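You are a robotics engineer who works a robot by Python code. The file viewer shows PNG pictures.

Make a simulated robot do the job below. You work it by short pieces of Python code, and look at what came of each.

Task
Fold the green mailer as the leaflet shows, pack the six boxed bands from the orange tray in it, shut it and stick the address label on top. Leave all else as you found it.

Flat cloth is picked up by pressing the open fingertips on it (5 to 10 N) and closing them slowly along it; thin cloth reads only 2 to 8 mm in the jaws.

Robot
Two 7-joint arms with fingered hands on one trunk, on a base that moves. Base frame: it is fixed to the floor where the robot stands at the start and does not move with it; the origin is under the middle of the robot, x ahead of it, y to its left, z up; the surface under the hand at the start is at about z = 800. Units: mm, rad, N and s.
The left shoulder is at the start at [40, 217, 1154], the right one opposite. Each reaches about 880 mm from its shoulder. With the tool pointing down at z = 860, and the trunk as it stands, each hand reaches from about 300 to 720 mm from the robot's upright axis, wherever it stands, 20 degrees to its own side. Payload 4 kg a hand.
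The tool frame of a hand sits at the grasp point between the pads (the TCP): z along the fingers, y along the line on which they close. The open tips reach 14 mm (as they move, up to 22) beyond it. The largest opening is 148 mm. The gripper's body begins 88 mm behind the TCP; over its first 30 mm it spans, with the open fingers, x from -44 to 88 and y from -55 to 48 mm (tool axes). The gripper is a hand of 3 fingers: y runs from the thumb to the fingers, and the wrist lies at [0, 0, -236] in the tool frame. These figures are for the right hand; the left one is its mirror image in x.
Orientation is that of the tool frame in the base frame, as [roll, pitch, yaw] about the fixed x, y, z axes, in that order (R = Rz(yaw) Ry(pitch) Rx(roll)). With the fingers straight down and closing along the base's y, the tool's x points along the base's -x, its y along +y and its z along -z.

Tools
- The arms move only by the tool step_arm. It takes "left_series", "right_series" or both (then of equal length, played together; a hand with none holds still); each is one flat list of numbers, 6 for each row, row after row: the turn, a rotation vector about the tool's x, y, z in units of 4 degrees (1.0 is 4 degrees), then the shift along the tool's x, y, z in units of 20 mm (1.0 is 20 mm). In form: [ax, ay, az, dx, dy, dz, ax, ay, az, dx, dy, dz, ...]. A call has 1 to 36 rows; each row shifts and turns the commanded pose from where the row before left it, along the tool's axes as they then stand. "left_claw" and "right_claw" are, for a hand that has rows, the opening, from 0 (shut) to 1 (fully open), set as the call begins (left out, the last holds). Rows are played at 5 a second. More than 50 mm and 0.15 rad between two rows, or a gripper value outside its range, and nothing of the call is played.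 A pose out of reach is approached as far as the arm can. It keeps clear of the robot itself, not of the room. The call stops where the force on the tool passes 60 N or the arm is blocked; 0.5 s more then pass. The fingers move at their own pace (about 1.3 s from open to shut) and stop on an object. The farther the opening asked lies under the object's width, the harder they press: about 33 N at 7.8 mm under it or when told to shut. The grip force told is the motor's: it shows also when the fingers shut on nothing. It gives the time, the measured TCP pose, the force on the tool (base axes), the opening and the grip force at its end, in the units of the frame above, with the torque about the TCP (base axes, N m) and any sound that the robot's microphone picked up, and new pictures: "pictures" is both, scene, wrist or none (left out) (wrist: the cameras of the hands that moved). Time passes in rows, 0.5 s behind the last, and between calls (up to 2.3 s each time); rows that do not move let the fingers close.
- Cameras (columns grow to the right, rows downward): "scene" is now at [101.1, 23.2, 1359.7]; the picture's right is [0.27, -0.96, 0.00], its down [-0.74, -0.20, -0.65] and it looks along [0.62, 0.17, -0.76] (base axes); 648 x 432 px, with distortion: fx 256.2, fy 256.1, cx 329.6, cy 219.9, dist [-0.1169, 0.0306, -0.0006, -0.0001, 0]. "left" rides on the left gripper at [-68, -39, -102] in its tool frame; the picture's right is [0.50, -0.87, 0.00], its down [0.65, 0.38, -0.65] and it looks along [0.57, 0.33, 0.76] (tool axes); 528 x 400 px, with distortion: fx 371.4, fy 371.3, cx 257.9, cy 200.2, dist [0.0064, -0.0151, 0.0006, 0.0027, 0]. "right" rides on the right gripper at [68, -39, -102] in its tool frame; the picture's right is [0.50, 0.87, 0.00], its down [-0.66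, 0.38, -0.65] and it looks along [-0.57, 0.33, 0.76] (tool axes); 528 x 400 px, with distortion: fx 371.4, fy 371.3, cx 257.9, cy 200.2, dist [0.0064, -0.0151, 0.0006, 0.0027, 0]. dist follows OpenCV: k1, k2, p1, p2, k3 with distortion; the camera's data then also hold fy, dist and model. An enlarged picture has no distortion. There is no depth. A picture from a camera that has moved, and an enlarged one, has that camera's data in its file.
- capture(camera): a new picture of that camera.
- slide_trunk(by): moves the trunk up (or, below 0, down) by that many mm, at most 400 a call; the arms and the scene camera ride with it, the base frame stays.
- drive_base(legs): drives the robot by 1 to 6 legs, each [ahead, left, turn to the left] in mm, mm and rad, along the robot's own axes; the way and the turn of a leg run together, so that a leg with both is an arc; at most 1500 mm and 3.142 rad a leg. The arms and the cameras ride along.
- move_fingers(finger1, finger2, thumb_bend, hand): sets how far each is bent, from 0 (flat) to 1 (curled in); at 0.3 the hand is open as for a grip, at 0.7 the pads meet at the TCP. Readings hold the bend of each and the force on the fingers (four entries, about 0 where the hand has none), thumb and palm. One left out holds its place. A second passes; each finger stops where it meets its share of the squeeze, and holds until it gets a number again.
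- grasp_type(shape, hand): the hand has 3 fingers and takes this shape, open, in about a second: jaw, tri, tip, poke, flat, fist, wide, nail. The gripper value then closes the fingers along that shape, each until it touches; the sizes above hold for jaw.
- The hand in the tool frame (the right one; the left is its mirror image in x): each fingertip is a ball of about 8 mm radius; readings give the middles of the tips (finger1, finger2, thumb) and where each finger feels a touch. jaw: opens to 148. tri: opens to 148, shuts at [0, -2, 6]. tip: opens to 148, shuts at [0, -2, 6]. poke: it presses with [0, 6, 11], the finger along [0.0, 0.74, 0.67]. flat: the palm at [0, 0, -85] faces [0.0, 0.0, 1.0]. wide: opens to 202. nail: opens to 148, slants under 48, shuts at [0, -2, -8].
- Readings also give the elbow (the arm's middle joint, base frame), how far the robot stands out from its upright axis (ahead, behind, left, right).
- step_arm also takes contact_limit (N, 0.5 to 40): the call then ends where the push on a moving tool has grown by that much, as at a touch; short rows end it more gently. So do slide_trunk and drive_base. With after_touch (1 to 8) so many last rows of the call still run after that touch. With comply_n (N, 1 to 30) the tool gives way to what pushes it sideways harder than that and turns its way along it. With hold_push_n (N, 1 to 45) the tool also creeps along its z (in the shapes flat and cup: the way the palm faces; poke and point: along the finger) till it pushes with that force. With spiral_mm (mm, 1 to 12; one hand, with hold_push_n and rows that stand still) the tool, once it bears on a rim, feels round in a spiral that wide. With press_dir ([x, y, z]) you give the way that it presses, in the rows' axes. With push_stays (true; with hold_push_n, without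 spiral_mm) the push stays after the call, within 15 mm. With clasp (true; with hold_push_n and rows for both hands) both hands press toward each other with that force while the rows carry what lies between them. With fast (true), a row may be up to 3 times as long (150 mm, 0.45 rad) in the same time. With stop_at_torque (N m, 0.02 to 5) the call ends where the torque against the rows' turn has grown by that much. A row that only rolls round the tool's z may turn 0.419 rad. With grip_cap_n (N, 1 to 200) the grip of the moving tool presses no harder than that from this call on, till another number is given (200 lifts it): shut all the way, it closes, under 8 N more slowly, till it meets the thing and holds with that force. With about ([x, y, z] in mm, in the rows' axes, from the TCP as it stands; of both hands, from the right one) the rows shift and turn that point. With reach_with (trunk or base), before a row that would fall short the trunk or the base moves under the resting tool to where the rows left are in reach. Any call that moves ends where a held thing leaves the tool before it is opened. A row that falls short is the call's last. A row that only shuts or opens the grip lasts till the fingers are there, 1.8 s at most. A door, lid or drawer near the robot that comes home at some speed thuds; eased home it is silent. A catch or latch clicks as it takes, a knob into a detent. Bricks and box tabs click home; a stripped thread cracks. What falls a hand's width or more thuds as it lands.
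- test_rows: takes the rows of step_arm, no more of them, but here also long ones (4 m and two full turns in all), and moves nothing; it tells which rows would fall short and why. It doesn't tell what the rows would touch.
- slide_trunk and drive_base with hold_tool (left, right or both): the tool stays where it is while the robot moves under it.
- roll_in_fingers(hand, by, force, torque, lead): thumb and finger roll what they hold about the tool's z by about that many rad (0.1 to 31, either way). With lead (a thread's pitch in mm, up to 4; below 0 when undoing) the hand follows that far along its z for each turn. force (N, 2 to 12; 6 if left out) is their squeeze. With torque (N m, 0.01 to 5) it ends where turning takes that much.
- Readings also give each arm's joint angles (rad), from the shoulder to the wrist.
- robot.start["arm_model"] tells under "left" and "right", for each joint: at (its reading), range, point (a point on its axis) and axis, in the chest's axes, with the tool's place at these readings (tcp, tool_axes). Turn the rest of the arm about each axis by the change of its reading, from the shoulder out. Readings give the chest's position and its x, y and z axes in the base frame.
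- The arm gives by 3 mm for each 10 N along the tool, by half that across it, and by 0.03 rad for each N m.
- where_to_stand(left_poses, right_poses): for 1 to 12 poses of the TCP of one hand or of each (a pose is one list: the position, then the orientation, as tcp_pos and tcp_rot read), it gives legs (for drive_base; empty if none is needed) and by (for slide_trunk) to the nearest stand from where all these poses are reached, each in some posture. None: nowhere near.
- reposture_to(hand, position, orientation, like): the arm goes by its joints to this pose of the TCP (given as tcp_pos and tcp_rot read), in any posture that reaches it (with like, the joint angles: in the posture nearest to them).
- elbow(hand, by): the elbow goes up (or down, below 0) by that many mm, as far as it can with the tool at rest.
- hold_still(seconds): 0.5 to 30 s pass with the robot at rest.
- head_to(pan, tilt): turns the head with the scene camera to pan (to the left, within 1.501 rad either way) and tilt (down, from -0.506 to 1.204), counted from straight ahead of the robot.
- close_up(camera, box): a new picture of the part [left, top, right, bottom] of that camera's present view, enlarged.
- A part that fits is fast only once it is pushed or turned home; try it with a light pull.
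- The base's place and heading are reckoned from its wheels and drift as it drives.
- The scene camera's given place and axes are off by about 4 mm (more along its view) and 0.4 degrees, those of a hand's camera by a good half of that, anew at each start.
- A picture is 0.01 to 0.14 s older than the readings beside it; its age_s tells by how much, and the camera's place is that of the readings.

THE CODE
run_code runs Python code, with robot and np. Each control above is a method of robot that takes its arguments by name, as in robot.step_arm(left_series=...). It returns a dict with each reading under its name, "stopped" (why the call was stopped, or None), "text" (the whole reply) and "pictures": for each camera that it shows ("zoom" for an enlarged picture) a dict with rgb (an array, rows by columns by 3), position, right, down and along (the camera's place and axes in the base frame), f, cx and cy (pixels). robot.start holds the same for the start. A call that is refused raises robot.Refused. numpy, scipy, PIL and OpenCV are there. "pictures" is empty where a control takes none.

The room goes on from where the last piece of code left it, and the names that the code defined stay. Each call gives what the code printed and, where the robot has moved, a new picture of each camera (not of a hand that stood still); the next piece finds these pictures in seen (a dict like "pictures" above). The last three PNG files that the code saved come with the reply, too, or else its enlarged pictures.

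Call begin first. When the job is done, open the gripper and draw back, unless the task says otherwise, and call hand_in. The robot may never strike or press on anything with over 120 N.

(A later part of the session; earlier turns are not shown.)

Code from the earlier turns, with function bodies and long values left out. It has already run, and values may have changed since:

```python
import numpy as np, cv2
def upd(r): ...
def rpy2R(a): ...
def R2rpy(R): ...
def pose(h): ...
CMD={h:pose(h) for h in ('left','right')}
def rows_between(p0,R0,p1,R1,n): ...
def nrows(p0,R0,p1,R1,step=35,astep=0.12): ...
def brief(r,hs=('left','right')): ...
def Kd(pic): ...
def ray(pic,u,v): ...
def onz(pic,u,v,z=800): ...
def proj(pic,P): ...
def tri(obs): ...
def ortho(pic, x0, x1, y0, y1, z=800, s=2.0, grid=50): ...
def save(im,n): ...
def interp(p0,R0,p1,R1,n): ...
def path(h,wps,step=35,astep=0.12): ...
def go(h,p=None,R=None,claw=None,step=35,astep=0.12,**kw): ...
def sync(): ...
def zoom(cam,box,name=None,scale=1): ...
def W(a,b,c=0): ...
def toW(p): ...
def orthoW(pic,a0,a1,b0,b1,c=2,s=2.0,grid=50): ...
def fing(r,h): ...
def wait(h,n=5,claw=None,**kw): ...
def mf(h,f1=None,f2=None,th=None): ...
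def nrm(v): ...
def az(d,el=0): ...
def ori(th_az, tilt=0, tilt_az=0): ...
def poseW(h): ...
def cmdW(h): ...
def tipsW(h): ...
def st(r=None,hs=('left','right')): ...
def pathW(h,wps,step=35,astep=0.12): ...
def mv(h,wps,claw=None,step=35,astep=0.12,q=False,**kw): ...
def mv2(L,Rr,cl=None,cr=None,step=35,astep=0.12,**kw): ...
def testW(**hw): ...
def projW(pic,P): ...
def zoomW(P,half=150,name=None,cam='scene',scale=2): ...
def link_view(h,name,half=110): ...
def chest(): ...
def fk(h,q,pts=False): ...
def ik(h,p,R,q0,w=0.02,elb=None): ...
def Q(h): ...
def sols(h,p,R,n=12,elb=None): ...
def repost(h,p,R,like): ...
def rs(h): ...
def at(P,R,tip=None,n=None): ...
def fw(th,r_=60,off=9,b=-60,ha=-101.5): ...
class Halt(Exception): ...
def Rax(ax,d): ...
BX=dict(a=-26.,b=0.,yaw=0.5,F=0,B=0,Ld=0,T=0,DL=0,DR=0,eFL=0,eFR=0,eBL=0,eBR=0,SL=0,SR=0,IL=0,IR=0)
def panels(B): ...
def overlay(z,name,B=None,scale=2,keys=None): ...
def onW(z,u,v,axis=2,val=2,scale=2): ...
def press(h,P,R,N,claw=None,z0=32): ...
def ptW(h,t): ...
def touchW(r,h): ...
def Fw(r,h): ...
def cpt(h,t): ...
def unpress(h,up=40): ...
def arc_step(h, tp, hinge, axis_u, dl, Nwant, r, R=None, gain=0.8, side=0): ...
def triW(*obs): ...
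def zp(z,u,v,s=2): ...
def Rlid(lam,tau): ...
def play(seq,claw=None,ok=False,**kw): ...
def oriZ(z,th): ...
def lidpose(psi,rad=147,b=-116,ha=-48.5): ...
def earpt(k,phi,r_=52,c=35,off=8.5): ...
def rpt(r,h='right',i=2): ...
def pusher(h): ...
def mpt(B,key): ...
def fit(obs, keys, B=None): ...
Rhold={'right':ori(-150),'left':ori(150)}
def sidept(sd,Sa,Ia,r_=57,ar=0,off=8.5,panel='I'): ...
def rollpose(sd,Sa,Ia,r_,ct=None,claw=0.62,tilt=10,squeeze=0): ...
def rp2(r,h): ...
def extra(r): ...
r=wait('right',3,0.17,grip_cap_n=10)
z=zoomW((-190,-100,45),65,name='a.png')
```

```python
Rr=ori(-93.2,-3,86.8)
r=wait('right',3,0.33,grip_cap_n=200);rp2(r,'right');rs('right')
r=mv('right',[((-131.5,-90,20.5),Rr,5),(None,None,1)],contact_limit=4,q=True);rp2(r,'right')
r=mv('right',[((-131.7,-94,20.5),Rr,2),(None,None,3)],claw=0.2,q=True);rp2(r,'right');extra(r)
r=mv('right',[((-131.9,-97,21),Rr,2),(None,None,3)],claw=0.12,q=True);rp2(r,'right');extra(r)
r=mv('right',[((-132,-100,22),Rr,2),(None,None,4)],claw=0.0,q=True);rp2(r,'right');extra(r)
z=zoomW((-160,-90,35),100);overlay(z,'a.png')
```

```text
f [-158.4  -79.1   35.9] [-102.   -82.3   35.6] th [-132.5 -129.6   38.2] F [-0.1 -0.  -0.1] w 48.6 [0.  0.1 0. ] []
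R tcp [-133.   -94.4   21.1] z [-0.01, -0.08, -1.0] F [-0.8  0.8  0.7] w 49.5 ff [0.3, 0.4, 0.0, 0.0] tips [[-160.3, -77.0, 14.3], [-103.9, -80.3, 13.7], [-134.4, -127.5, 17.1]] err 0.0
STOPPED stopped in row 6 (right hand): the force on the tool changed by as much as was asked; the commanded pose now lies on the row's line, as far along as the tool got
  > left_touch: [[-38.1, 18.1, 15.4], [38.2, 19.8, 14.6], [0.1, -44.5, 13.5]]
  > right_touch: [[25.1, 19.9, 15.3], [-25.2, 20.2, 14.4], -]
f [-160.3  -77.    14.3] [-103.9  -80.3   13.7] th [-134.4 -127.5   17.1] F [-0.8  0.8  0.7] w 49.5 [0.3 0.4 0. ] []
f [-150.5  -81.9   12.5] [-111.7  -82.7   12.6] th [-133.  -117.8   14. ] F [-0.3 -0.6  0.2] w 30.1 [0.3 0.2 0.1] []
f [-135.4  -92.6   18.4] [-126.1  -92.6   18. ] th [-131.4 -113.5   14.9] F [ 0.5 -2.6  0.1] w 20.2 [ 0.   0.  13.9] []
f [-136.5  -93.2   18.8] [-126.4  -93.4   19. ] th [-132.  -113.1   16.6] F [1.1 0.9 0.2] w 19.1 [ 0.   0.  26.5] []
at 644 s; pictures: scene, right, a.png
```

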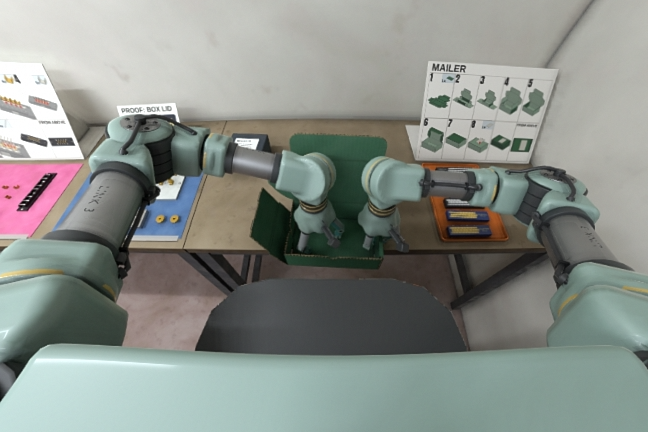

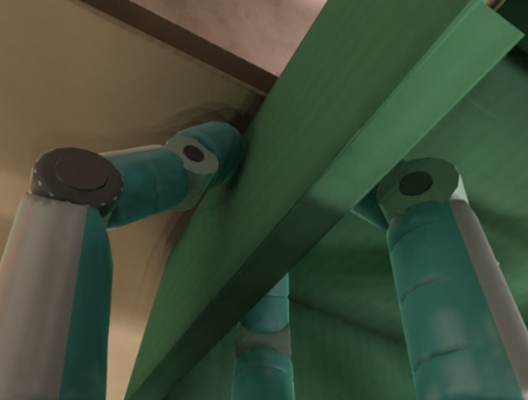

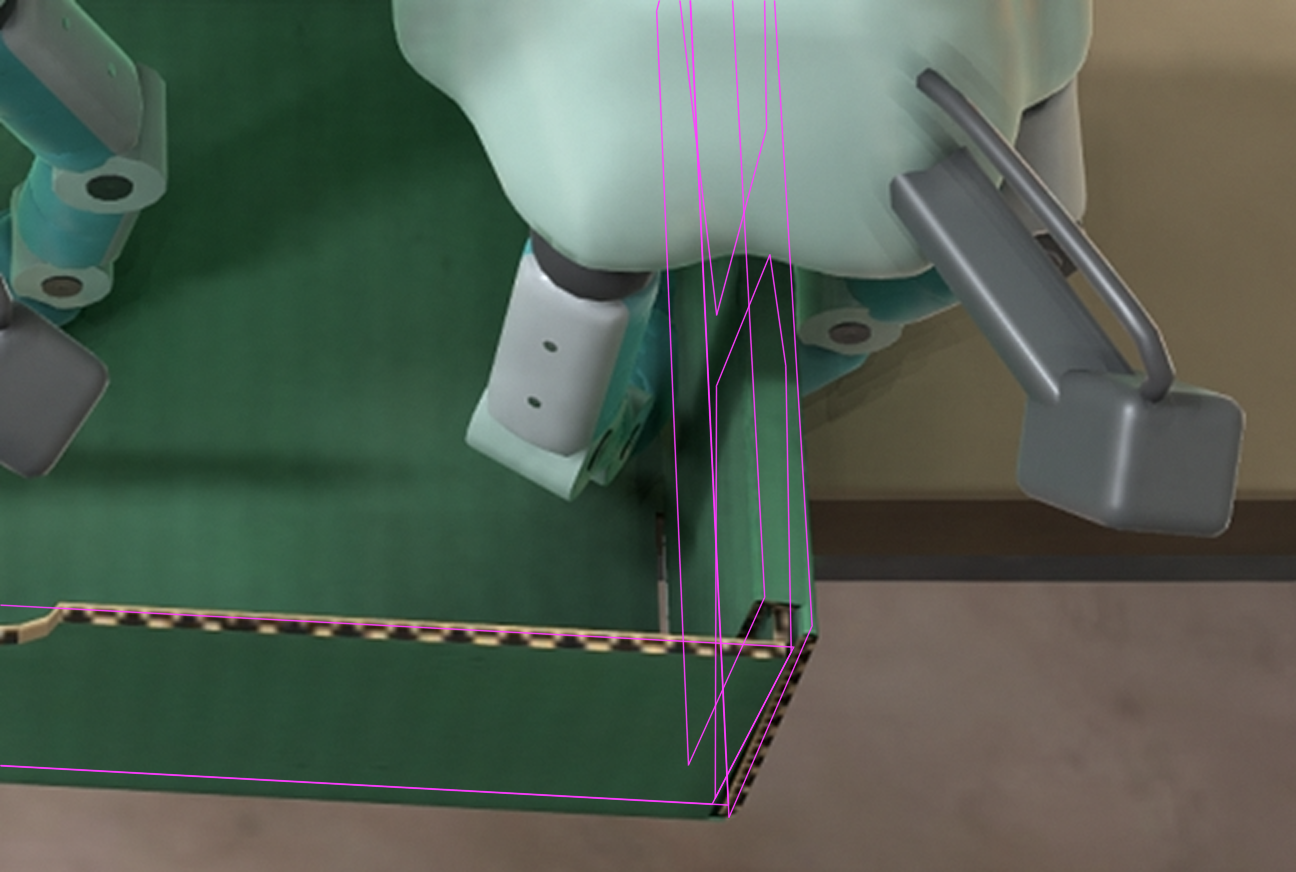

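```python
print([k for k in r.keys()])
r=wait('right',4,0.35);rp2(r,'right');extra(r)
CMD['right']=pose('right');p,R=cmdW('right')
r=mv('right',[(p+[0,0,100],None),((-140,-220,150),ori(-90))],q=True);extra(r)
BX.update(B=88,F=89)
z=zoomW((-130,-70,35),140);overlay(z,'a.png');save(cv2.resize(z['rgb'],None,fx=2,fy=2,interpolation=cv2.INTER_CUBIC),'b.png')
```

```text
['stopped', 'text', 't', 'left_tcp_pos', 'left_tcp_rot', 'left_ft_force', 'left_mean force', 'left_still pressing with', 'left_wrist_torque', 'left_grip_width', 'left_finger_force', 'left_shape', 'left_bend', 'left_finger forces', 'left_fingertips', 'left_touch', 'left_joint angles', 'left_elbow', 'right_tcp_pos', 'right_tcp_rot', 'right_ft_force', 'right_mean force', 'right_wrist_torque', 'right_grip_width', 'right_finger_force', 'right_shape', 'right_bend', 'right_finger forces', 'right_fingertips', 'right_touch', 'right_joint angles', 'right_elbow', "right joints allow a turn about the tool's z of", 'trunk travel left (down, up)', 'robot x, y, heading', 'stands out', 'chest position', 'chest axes', 'head pan, tilt', 'pictures']
f [-158.1  -80.1   14.2] [-100.5  -83.1   14. ] th [-132.5 -132.4   17. ] F [ 0.2  0.4 -0.4] w 53.1 [0. 0. 0.] ['heard: click, click']
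  >> heard: click, click
at 648 s; pictures: scene, right, a.png, b.png
```

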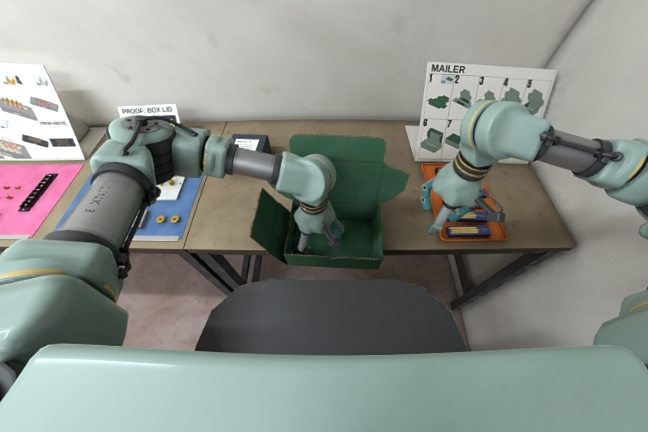

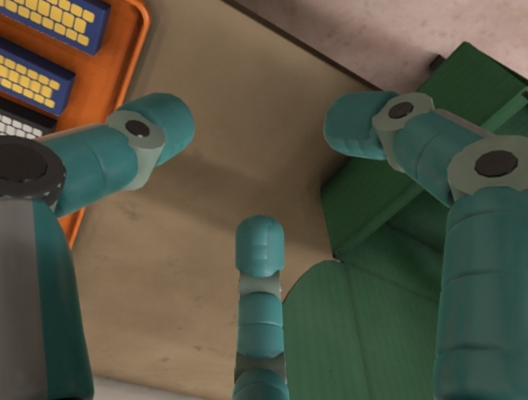

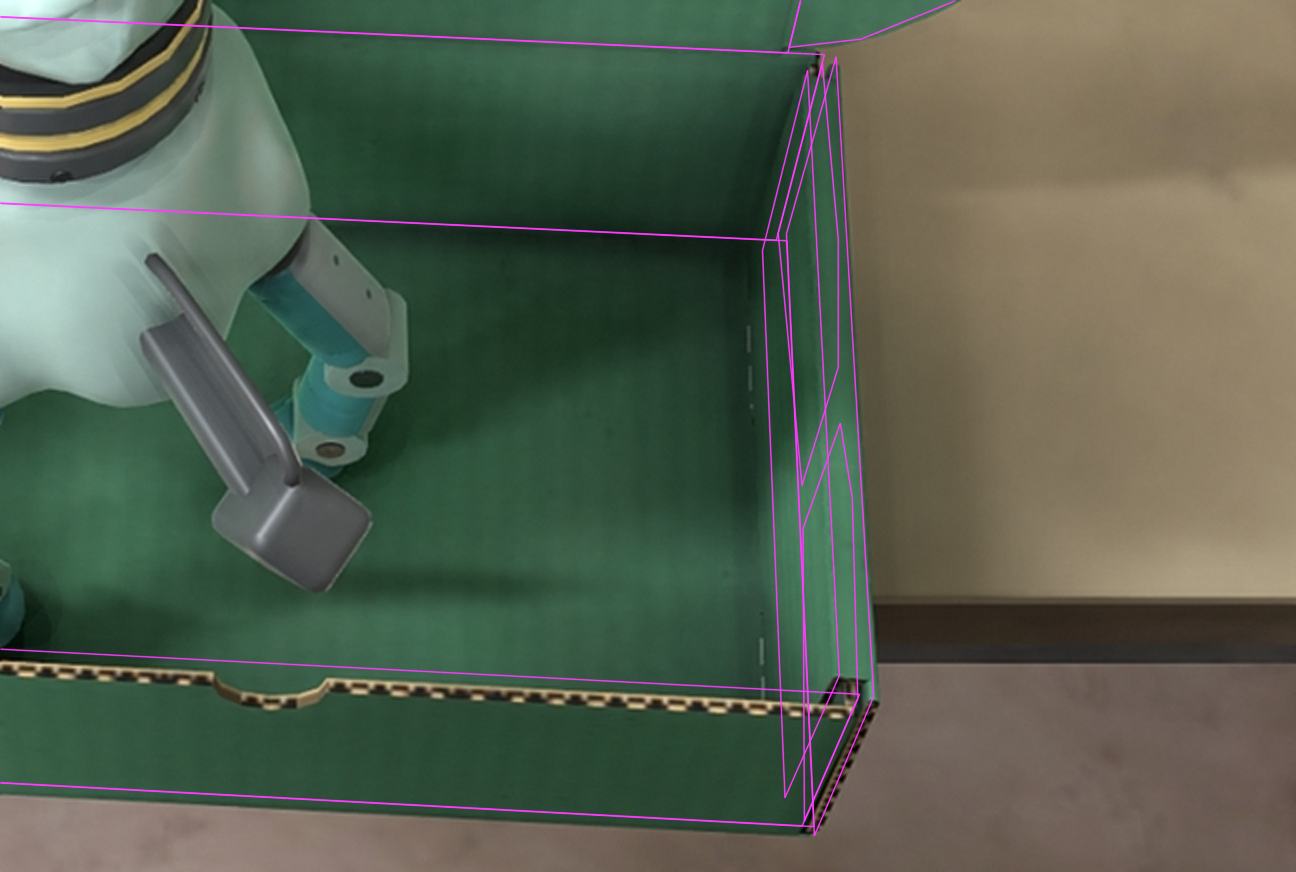

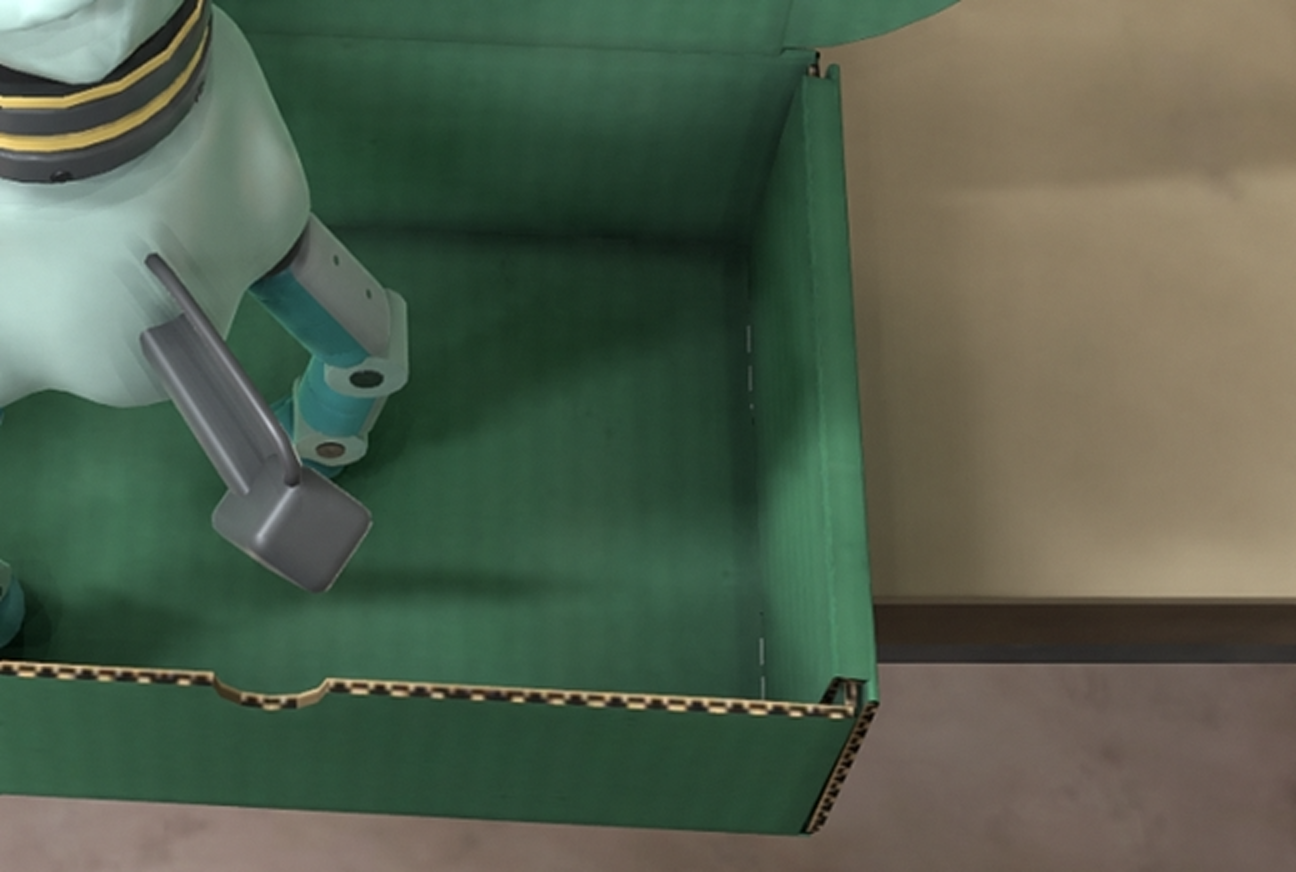

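```python
BX.update(a=-126.8,F=86.5,B=87.5)
unpress('left',165)
r=mv2([((-130,250,185),ori(87))],[((-135,-200,130),Rhold['right'])],cl=0.62,cr=0.45)
r=mv('right',[((-128,-42,125),None)],q=True)
press('right',(-128,-42,20),Rhold['right'],18)
rs('left')
z=zoomW((-110,60,50),240);overlay(z,'b.png')
```

```text
L tcp [-129.3  250.5  185.7] z [-0.0, 0.0, -1.0] F [ 0.2 -0.1  0.1] w 91.5 ff [0.1, 0.0, 0.0, 0.0] tips [[-176.3, 225.9, 179.6], [-83.4, 220.7, 179.1], [-127.4, 303.3, 179.3]] err 1.1
R tcp [-135.6 -201.4  128.9] z [-0.01, 0.01, -1.0] F [-0.4 -0.7 -0.7] w 67.0 ff [0.0, 0.1, 0.1, 0.1] tips [[-135.9, -159.4, 124.0], [-100.1, -222.0, 121.3], [-171.8, -221.8, 123.0]] err 1.9
R tcp [-129.3  -43.4   18.4] z [0.01, -0.0, -1.0] F [-0.7 -2.4 16.8] w 65.3 ff [9.4, 5.8, 2.9, 0.1] tips [[-129.6, -3.7, 13.2], [-93.5, -64.6, 12.7], [-165.3, -63.9, 12.0]] err 0.0
  > right_touch: [[36.8, 19.2, 15.4], [-35.9, 20.4, 14.4], [0.9, -44.2, 15.4]]
at 661 s; pictures: scene, right, left, b.png
```

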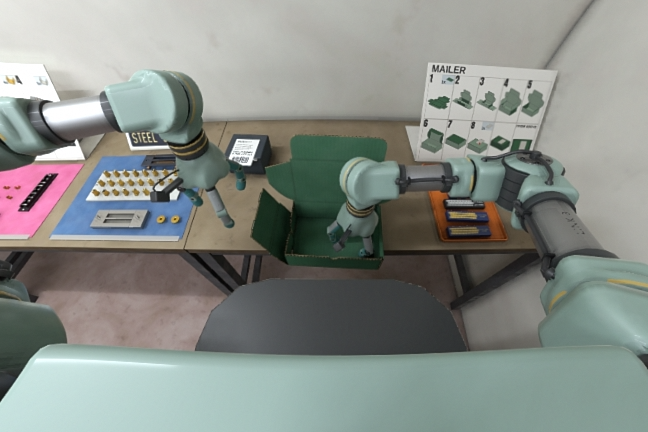

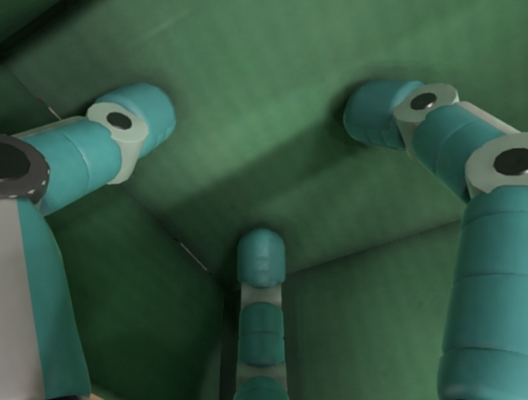

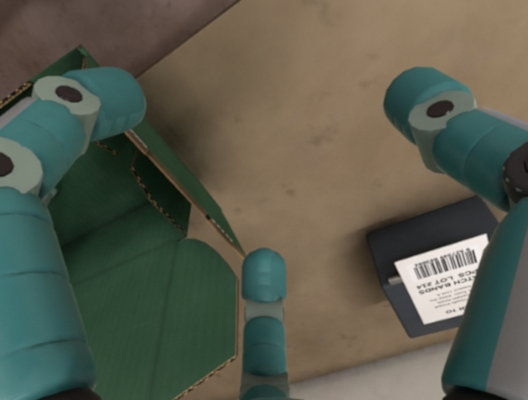

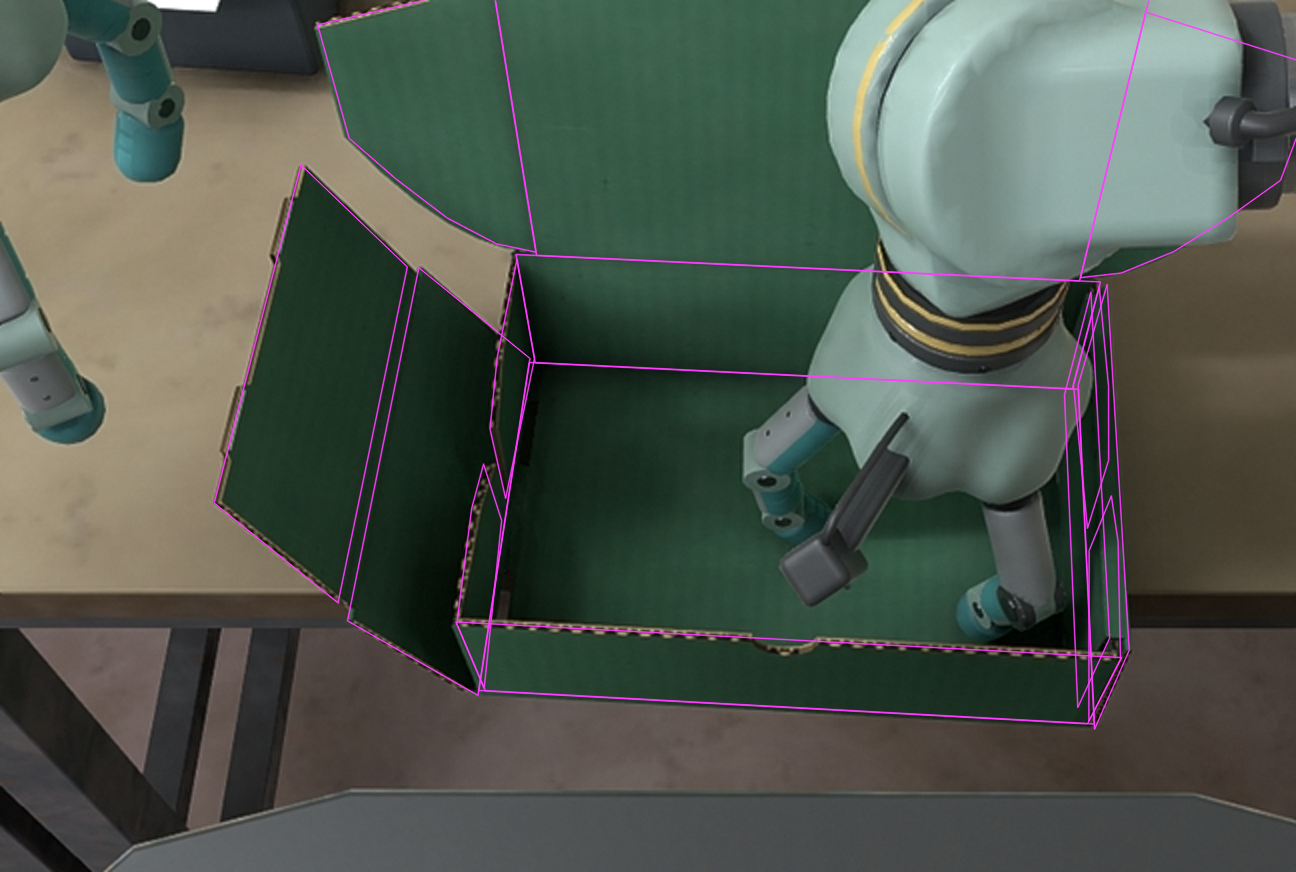

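```python
h='left'
w,c,t=rollpose('L',48,0,57)
r=mv(h,[(w[0]+[0,12,45],w[1]),w],claw=0.62,q=True);rs(h)
for s,i in ((62,12),(78,18),(90,22),(90,40),(90,58),(90,76)):
    r=mv(h,[rollpose('L',s,i,57)[0]+(3,),(None,None,1)],q=True);rp2(r,h)
r=mv(h,[rollpose('L',90,90,56,tilt=13)[0]+(3,),(None,None,1)],q=True);rp2(r,h)
assert np.linalg.norm(Fw(r,h))<6
for Ia,r_,ct in ((97,55,63),(108,54,58),(120,53,50),(133,52,42)):
    w,c,t=rollpose('L',90,Ia,r_,ct)
    r=mv(h,[w+(2,),(None,None,2)],claw=c,q=True,grip_cap_n=14);rp2(r,h)
    assert np.linalg.norm(Fw(r,h))<10
BX.update(SL=90,IL=133)
z=zoomW((-120,80,50),170);overlay(z,'a.png')
```

```text
f [-164.1  184.6  121.9] [-70.1 180.5 122.4] th [-113.4  259.9  107.9] F [-0.4  0.5  0.2] w 91.5 [0.2 0.1 0. ] []
f [-164.4  142.5  135.1] [-70.4 138.7 135.6] th [-113.8  217.9  121.1] F [-0.3  0.4  0.2] w 91.5 [0.  0.4 0. ] []
f [-167.3  109.1  135.8] [-74.6 103.5 135.4] th [-116.7  184.5  121.8] F [-0.5  1.7 -0.1] w 90.9 [0.4 1.  0.1] []
f [-166.1   92.1  128.1] [-74.5  87.1 129.6] th [-117.7  167.9  114.3] F [0.6 2.9 1.4] w 91.6 [0.  2.  0.1] []
f [-167.2   77.3  116. ] [-75.5  71.6 117.4] th [-118.9  153.1  102.2] F [-0.   2.3  1.7] w 91.5 [0.  1.7 0. ] []
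f [-168.5   67.8  100.8] [-77.4  62.5 101.7] th [-120.   143.5   87. ] F [0.1 1.2 2. ] w 91.4 [1.3 0.1 0. ] []
f [-171.4   62.6   86.9] [-78.2  57.5  87.2] th [-120.6  137.8   68.7] F [ 0.1 -0.   2.3] w 92.3 [0.1 1.3 0.1] []
f [-152.2   70.5   79.9] [-90.1  65.8  80.3] th [-118.9  131.    66.1] F [-0.2  5.5  2.2] w 66.2 [1.1 0.7 5.8] []
f [-164.3   65.9   68.9] [-82.5  61.5  68.4] th [-118.9  132.9   58.4] F [-0.3  1.6  2.1] w 76.9 [0.1 1.4 1.7] []
f [-154.2   72.3   59.8] [-90.9  69.9  60.4] th [-118.7  132.    52.2] F [-0.3  5.7  5.7] w 64.1 [0.1 1.2 4.1] []
f [-154.4   73.5   47.3] [-91.2  70.6  48.3] th [-118.4  132.1   43.1] F [0.2 2.4 4. ] w 63.2 [0.8 0.8 1.7] []
at 680 s; pictures: scene, left, a.png
```

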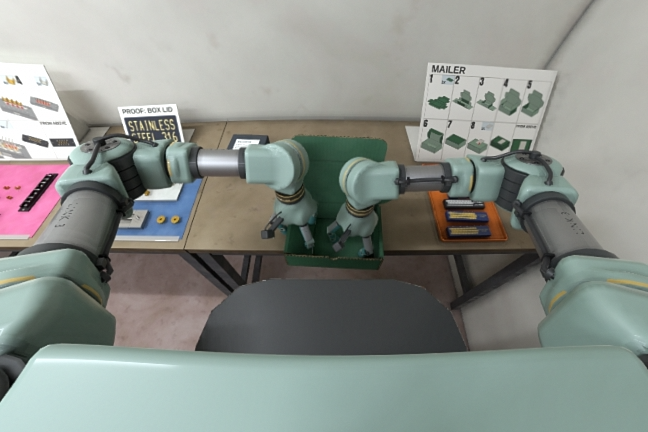

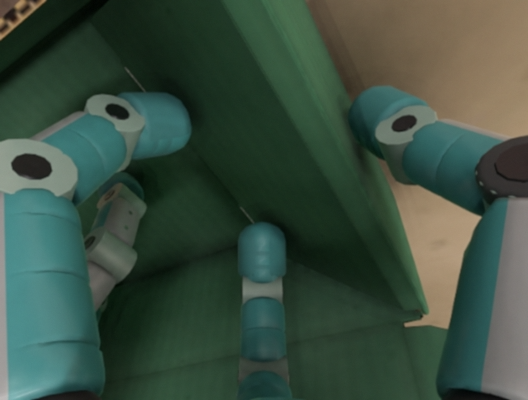

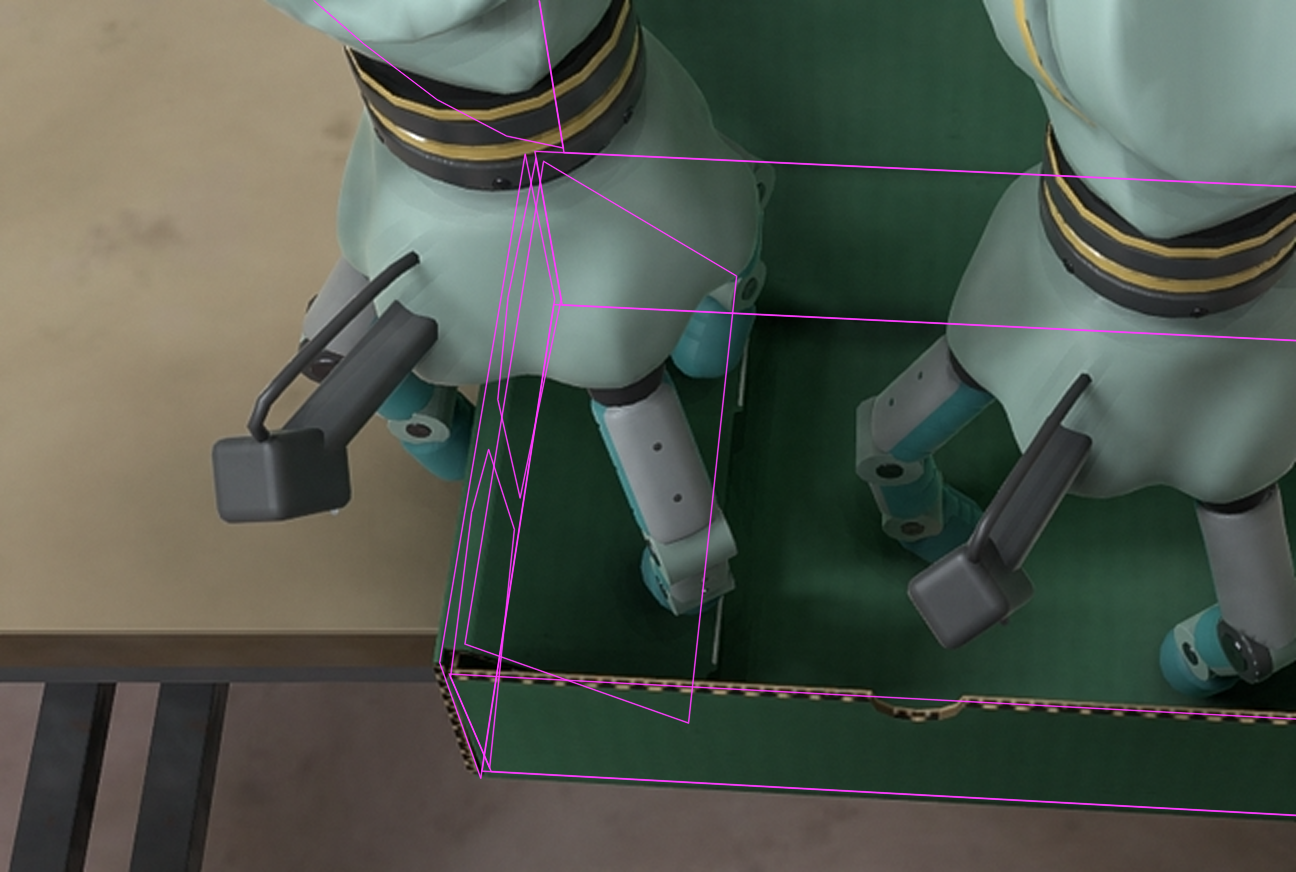

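```python
for Ia,r_,ct in ((143,55,32),(152,57,24),(160,58,19)):
    w,c,t=rollpose('L',90,Ia,r_,ct)
    r=mv(h,[w+(2,),(None,None,2)],claw=c,q=True,grip_cap_n=14);rp2(r,h)
Rr=ori(86.8,-1,-93.2)
r=mv(h,[((-121.2,106,22),Rr,2),(None,None,3)],claw=0.2,q=True,grip_cap_n=200);rp2(r,h);extra(r)
r=mv(h,[((-121,109,22),Rr,2),(None,None,3)],claw=0.12,q=True);rp2(r,h);extra(r)
r=mv(h,[((-120.8,112,23),Rr,2),(None,None,4)],claw=0.0,q=True);rp2(r,h);extra(r)
if r['left_grip_width']<21:
    r=wait(h,4,0.35);rp2(r,h);extra(r)
    CMD[h]=pose(h);p,R=cmdW(h)
    r=mv(h,[(p+[0,0,100],None),((-140,230,150),ori(90))],q=True);extra(r)
BX.update(SL=90,IL=180)
z=zoomW((-125,70,35),140,name='a.png')
```

```text
f [-149.7   78.3   39.1] [-95.2  74.4  38.6] th [-118.3  128.9   34.4] F [-0.2  5.2  5.6] w 56.2 [0.8 0.7 3.6] []
f [-148.5   83.8   30.6] [-99.3  80.1  30.4] th [-120.3  131.1   26.9] F [0.5 5.1 5.1] w 48.5 [0.8 0.3 3.3] []
f [-142.3   89.    25.4] [-100.7   87.8   24.5] th [-118.5  131.5   20.7] F [0.1 4.8 6.2] w 40.5 [0.5 0.9 3.2] []
f [-125.9  103.3   27.7] [-114.6  103.3   27.1] th [-119.6  132.    21.9] F [-1.2  5.3  8.9] w 32.3 [ 0.   0.  14.7] []
f [-125.6  107.    24.9] [-115.9  106.3   23.1] th [-119.3  126.3   20.2] F [0.1 6.5 4.9] w 26.4 [ 0.1  0.1 26.1] ['heard: click, click']
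  >> heard: click, click
f [-124.7  107.3   24.6] [-115.3  107.3   23.3] th [-119.3  127.9   19.8] F [1.1 0.2 1.3] w 26.1 [ 0.1  0.  23.6] []
at 689 s; pictures: scene, left, a.png
```

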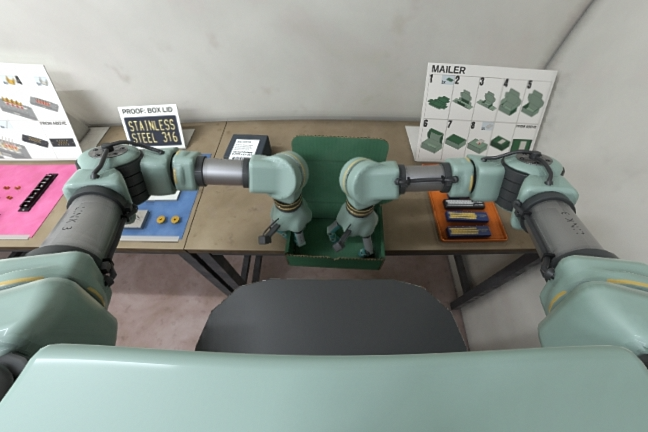

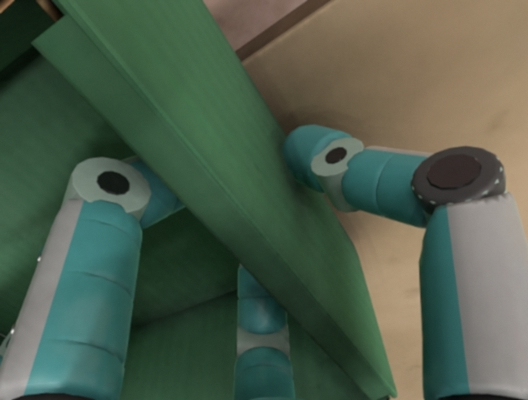

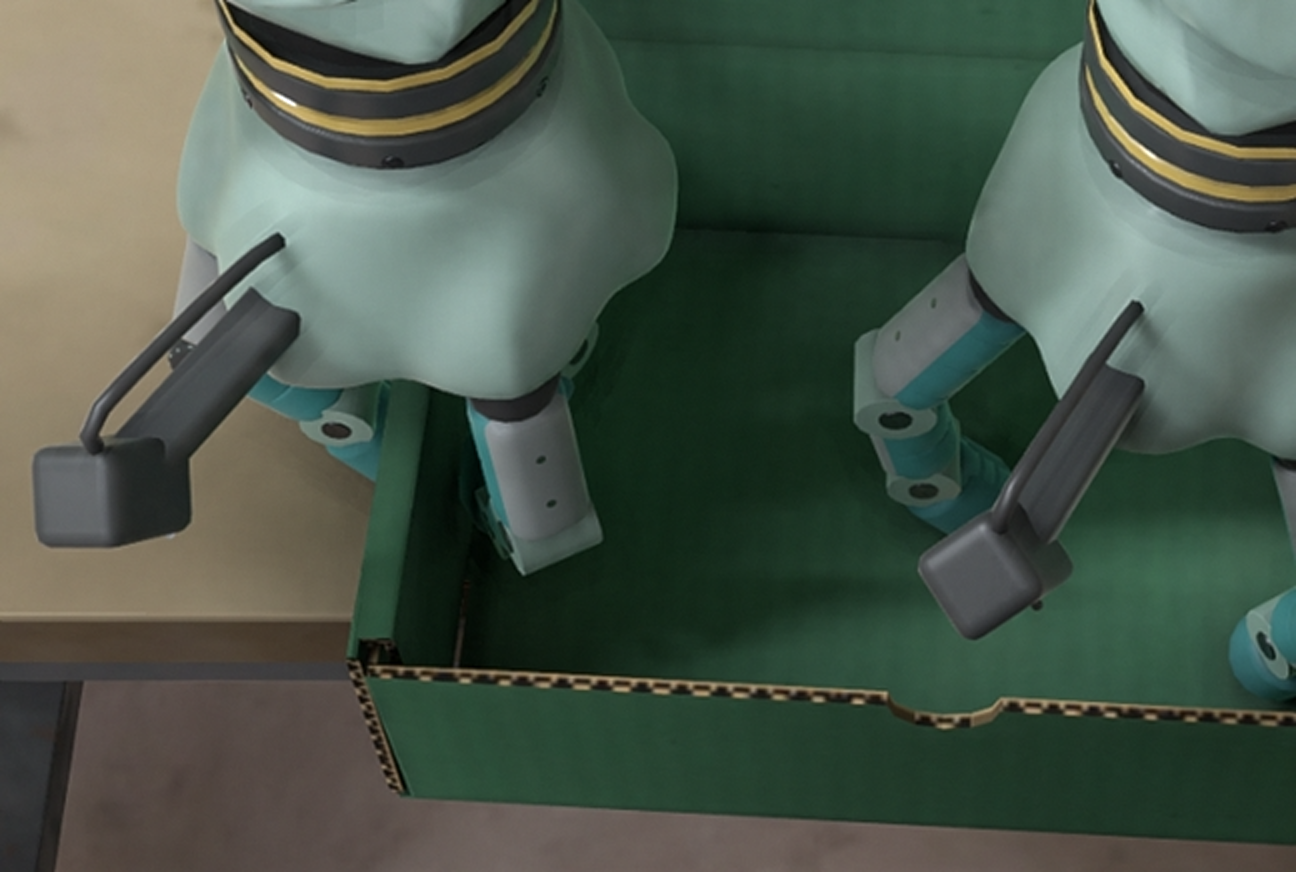

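```python
r=wait('left',4,0.3);rp2(r,'left');extra(r)
unpress('right',110)
r=mv('right',[((-140,-230,140),ori(-90))],q=True)
rs('left')
r=mv('left',[((-120.6,117.5,42),ori(86.8),4)],q=True)
r=wait('left',5,0.0,grip_cap_n=9);rp2(r,'left');extra(r)
r=mv('left',[((-50,111.5,42),ori(90),14),(None,None,2)],q=True);rp2(r,'left');extra(r)
r=wait('left',4,0.35,grip_cap_n=200)
p,R=cmdW('left')
r=mv('left',[(p+[0,0,80],None),((-110,260,160),ori(90))],q=True);extra(r)
BX.update(a=-50,b=0,yaw=0,F=87,B=88)
z=zoomW((-40,0,50),240);overlay(z,'b.png',keys=['F','B','Ld','DL','DR','T','SL','SR'])
z3=zoomW((30,-380,10),200,name='a.png')
```

```text
f [-147.    98.9   17.2] [-97.   95.2  16.7] th [-118.6  142.5   17.1] F [ 0.2 -0.1  0.6] w 43.7 [0.1 0.  0. ] []
f [-125.7  114.9   35.8] [-113.4  114.3   36.6] th [-120.5  134.6   35.4] F [-0.1  0.   0. ] w 11.0 [7.6 5.6 8.8] []
f [-55.7 110.1  38. ] [-43.8 109.4  38.5] th [-51.  130.8  36.6] F [ 0.2  0.4 -0. ] w 9.9 [ 7.6  6.1 11. ] []
at 709 s; pictures: scene, right, left, b.png, a.png
```

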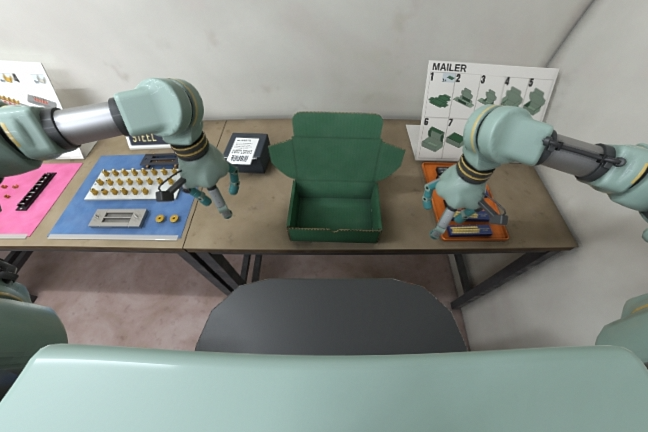

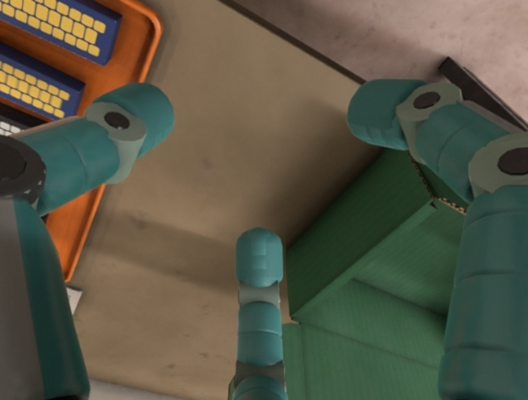

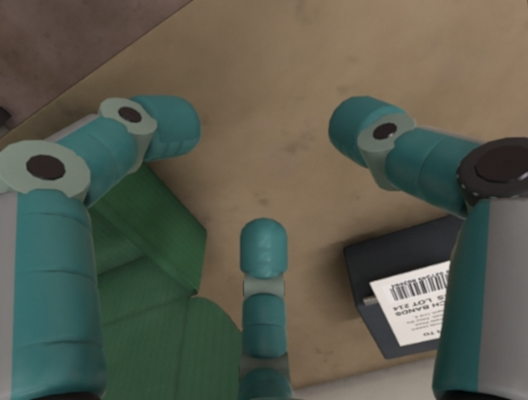

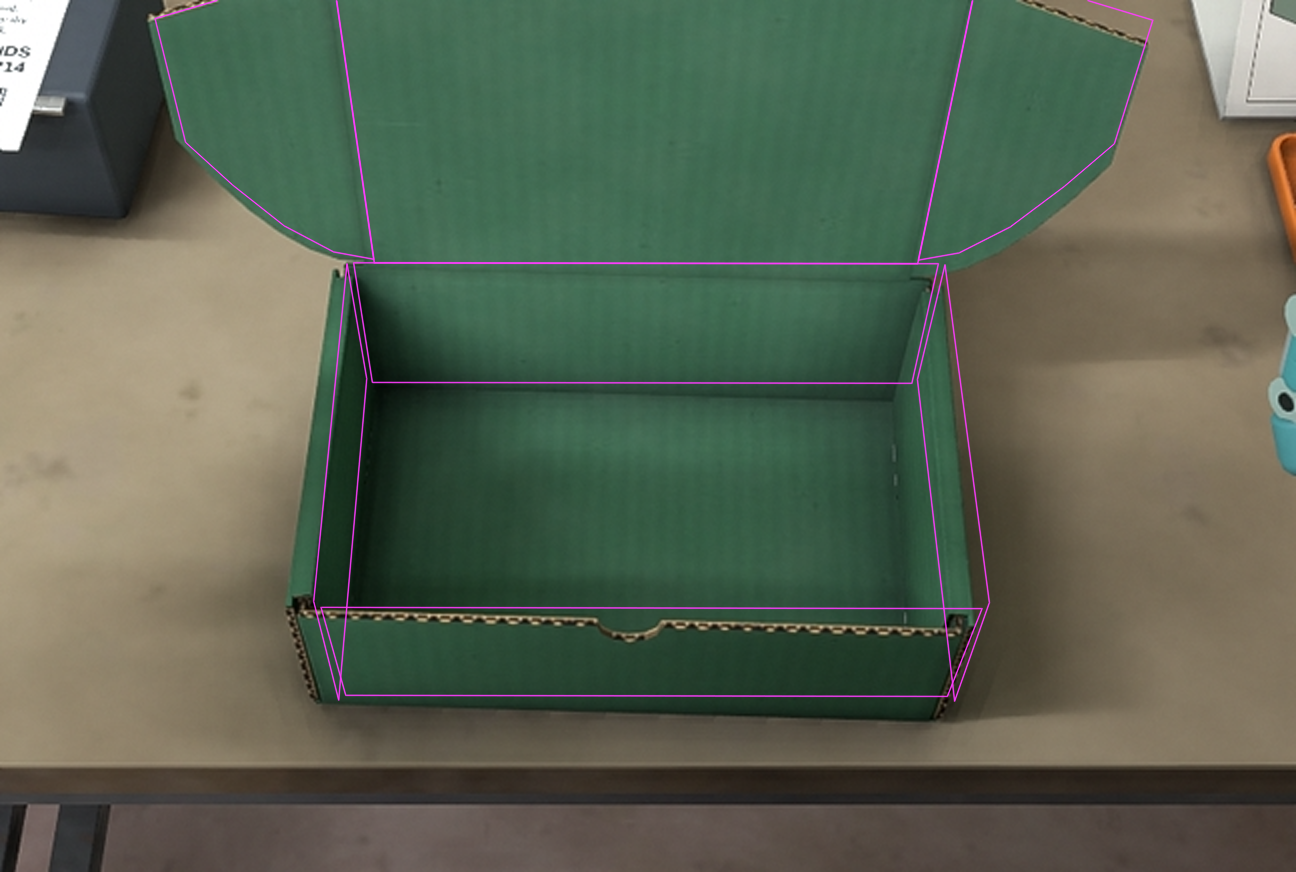

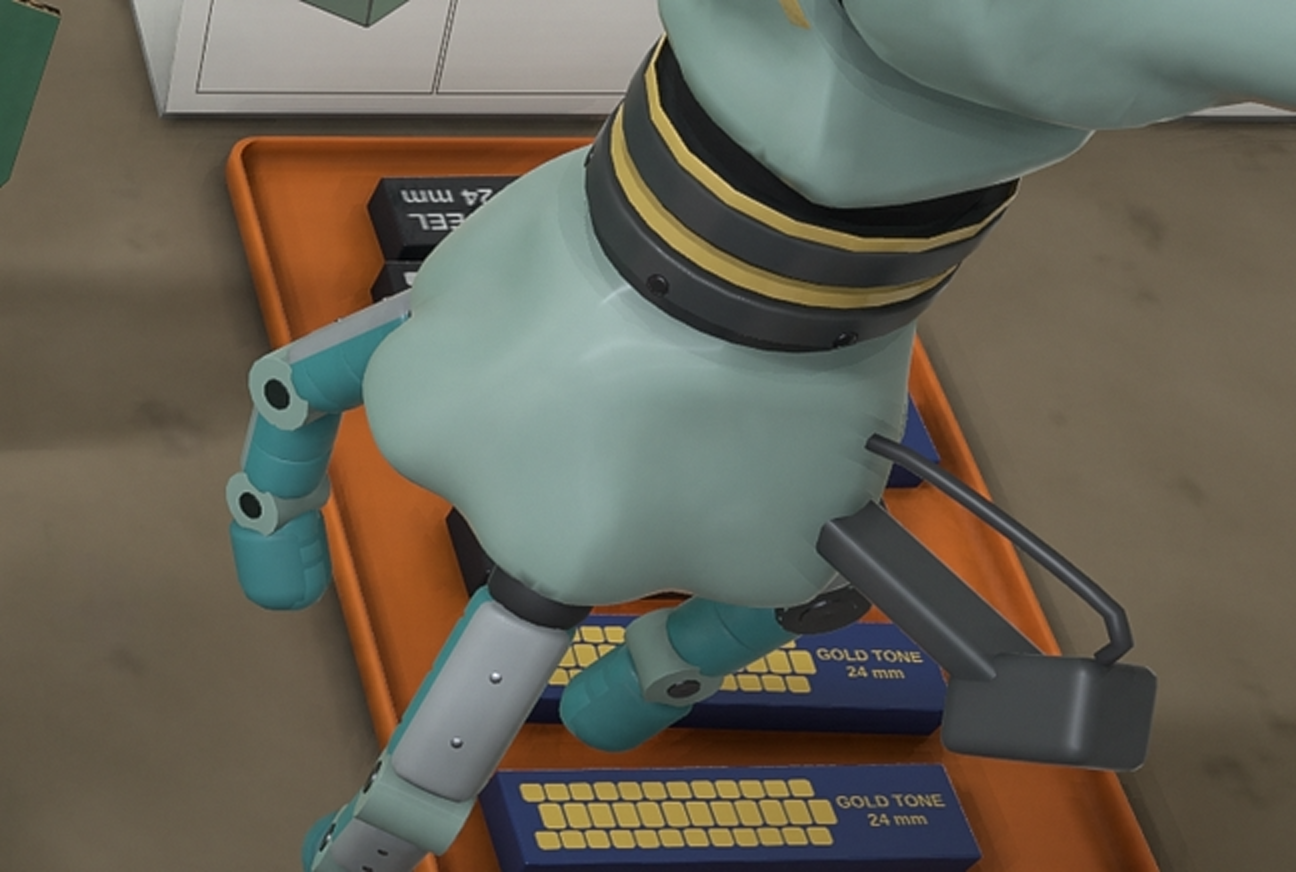

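```python
BX.update(fit([(z,('F',2),303,612,2),(z,('F',1),964,633,2),(z,('F',(71,0)),630,623,2),(z,('SL',0),316,702,2),(z,('SR',0),938,719,2),(z,('DL',5),149,18,2),(z,('DR',5),1147,42,2),(z,('B',1),931,278,2)],['a','b','yaw','F','B']))
rs('right')
r=mv('right',[((-170,-370,170),ori(-120))],claw=1.0,q=True)
zs=zoomW((25,-380,10),190,name='a.png')
r=mv('right',[((-60,-370,190),ori(-120,0,0)),((10,-370,150),ori(-120,-22,0))],q=True);rs('right')
rc=robot.capture(camera='right')['pictures']['right'];save(cv2.resize(rc['rgb'],None,fx=2,fy=2,interpolation=cv2.INTER_CUBIC),'b.png')
```

```text
{'a': -54.4, 'b': 4.8, 'yaw': -1.7, 'F': 85.8, 'B': 88.2} res [-4.0, 1.0, -1.0, -1.0, 0.0, -0.0, 3.0, -0.0, -1.0, 0.0, -2.0, 0.0, 2.0, -2.0, 2.0, 1.0]
at 714 s; pictures: scene, right, a.png, b.png
```

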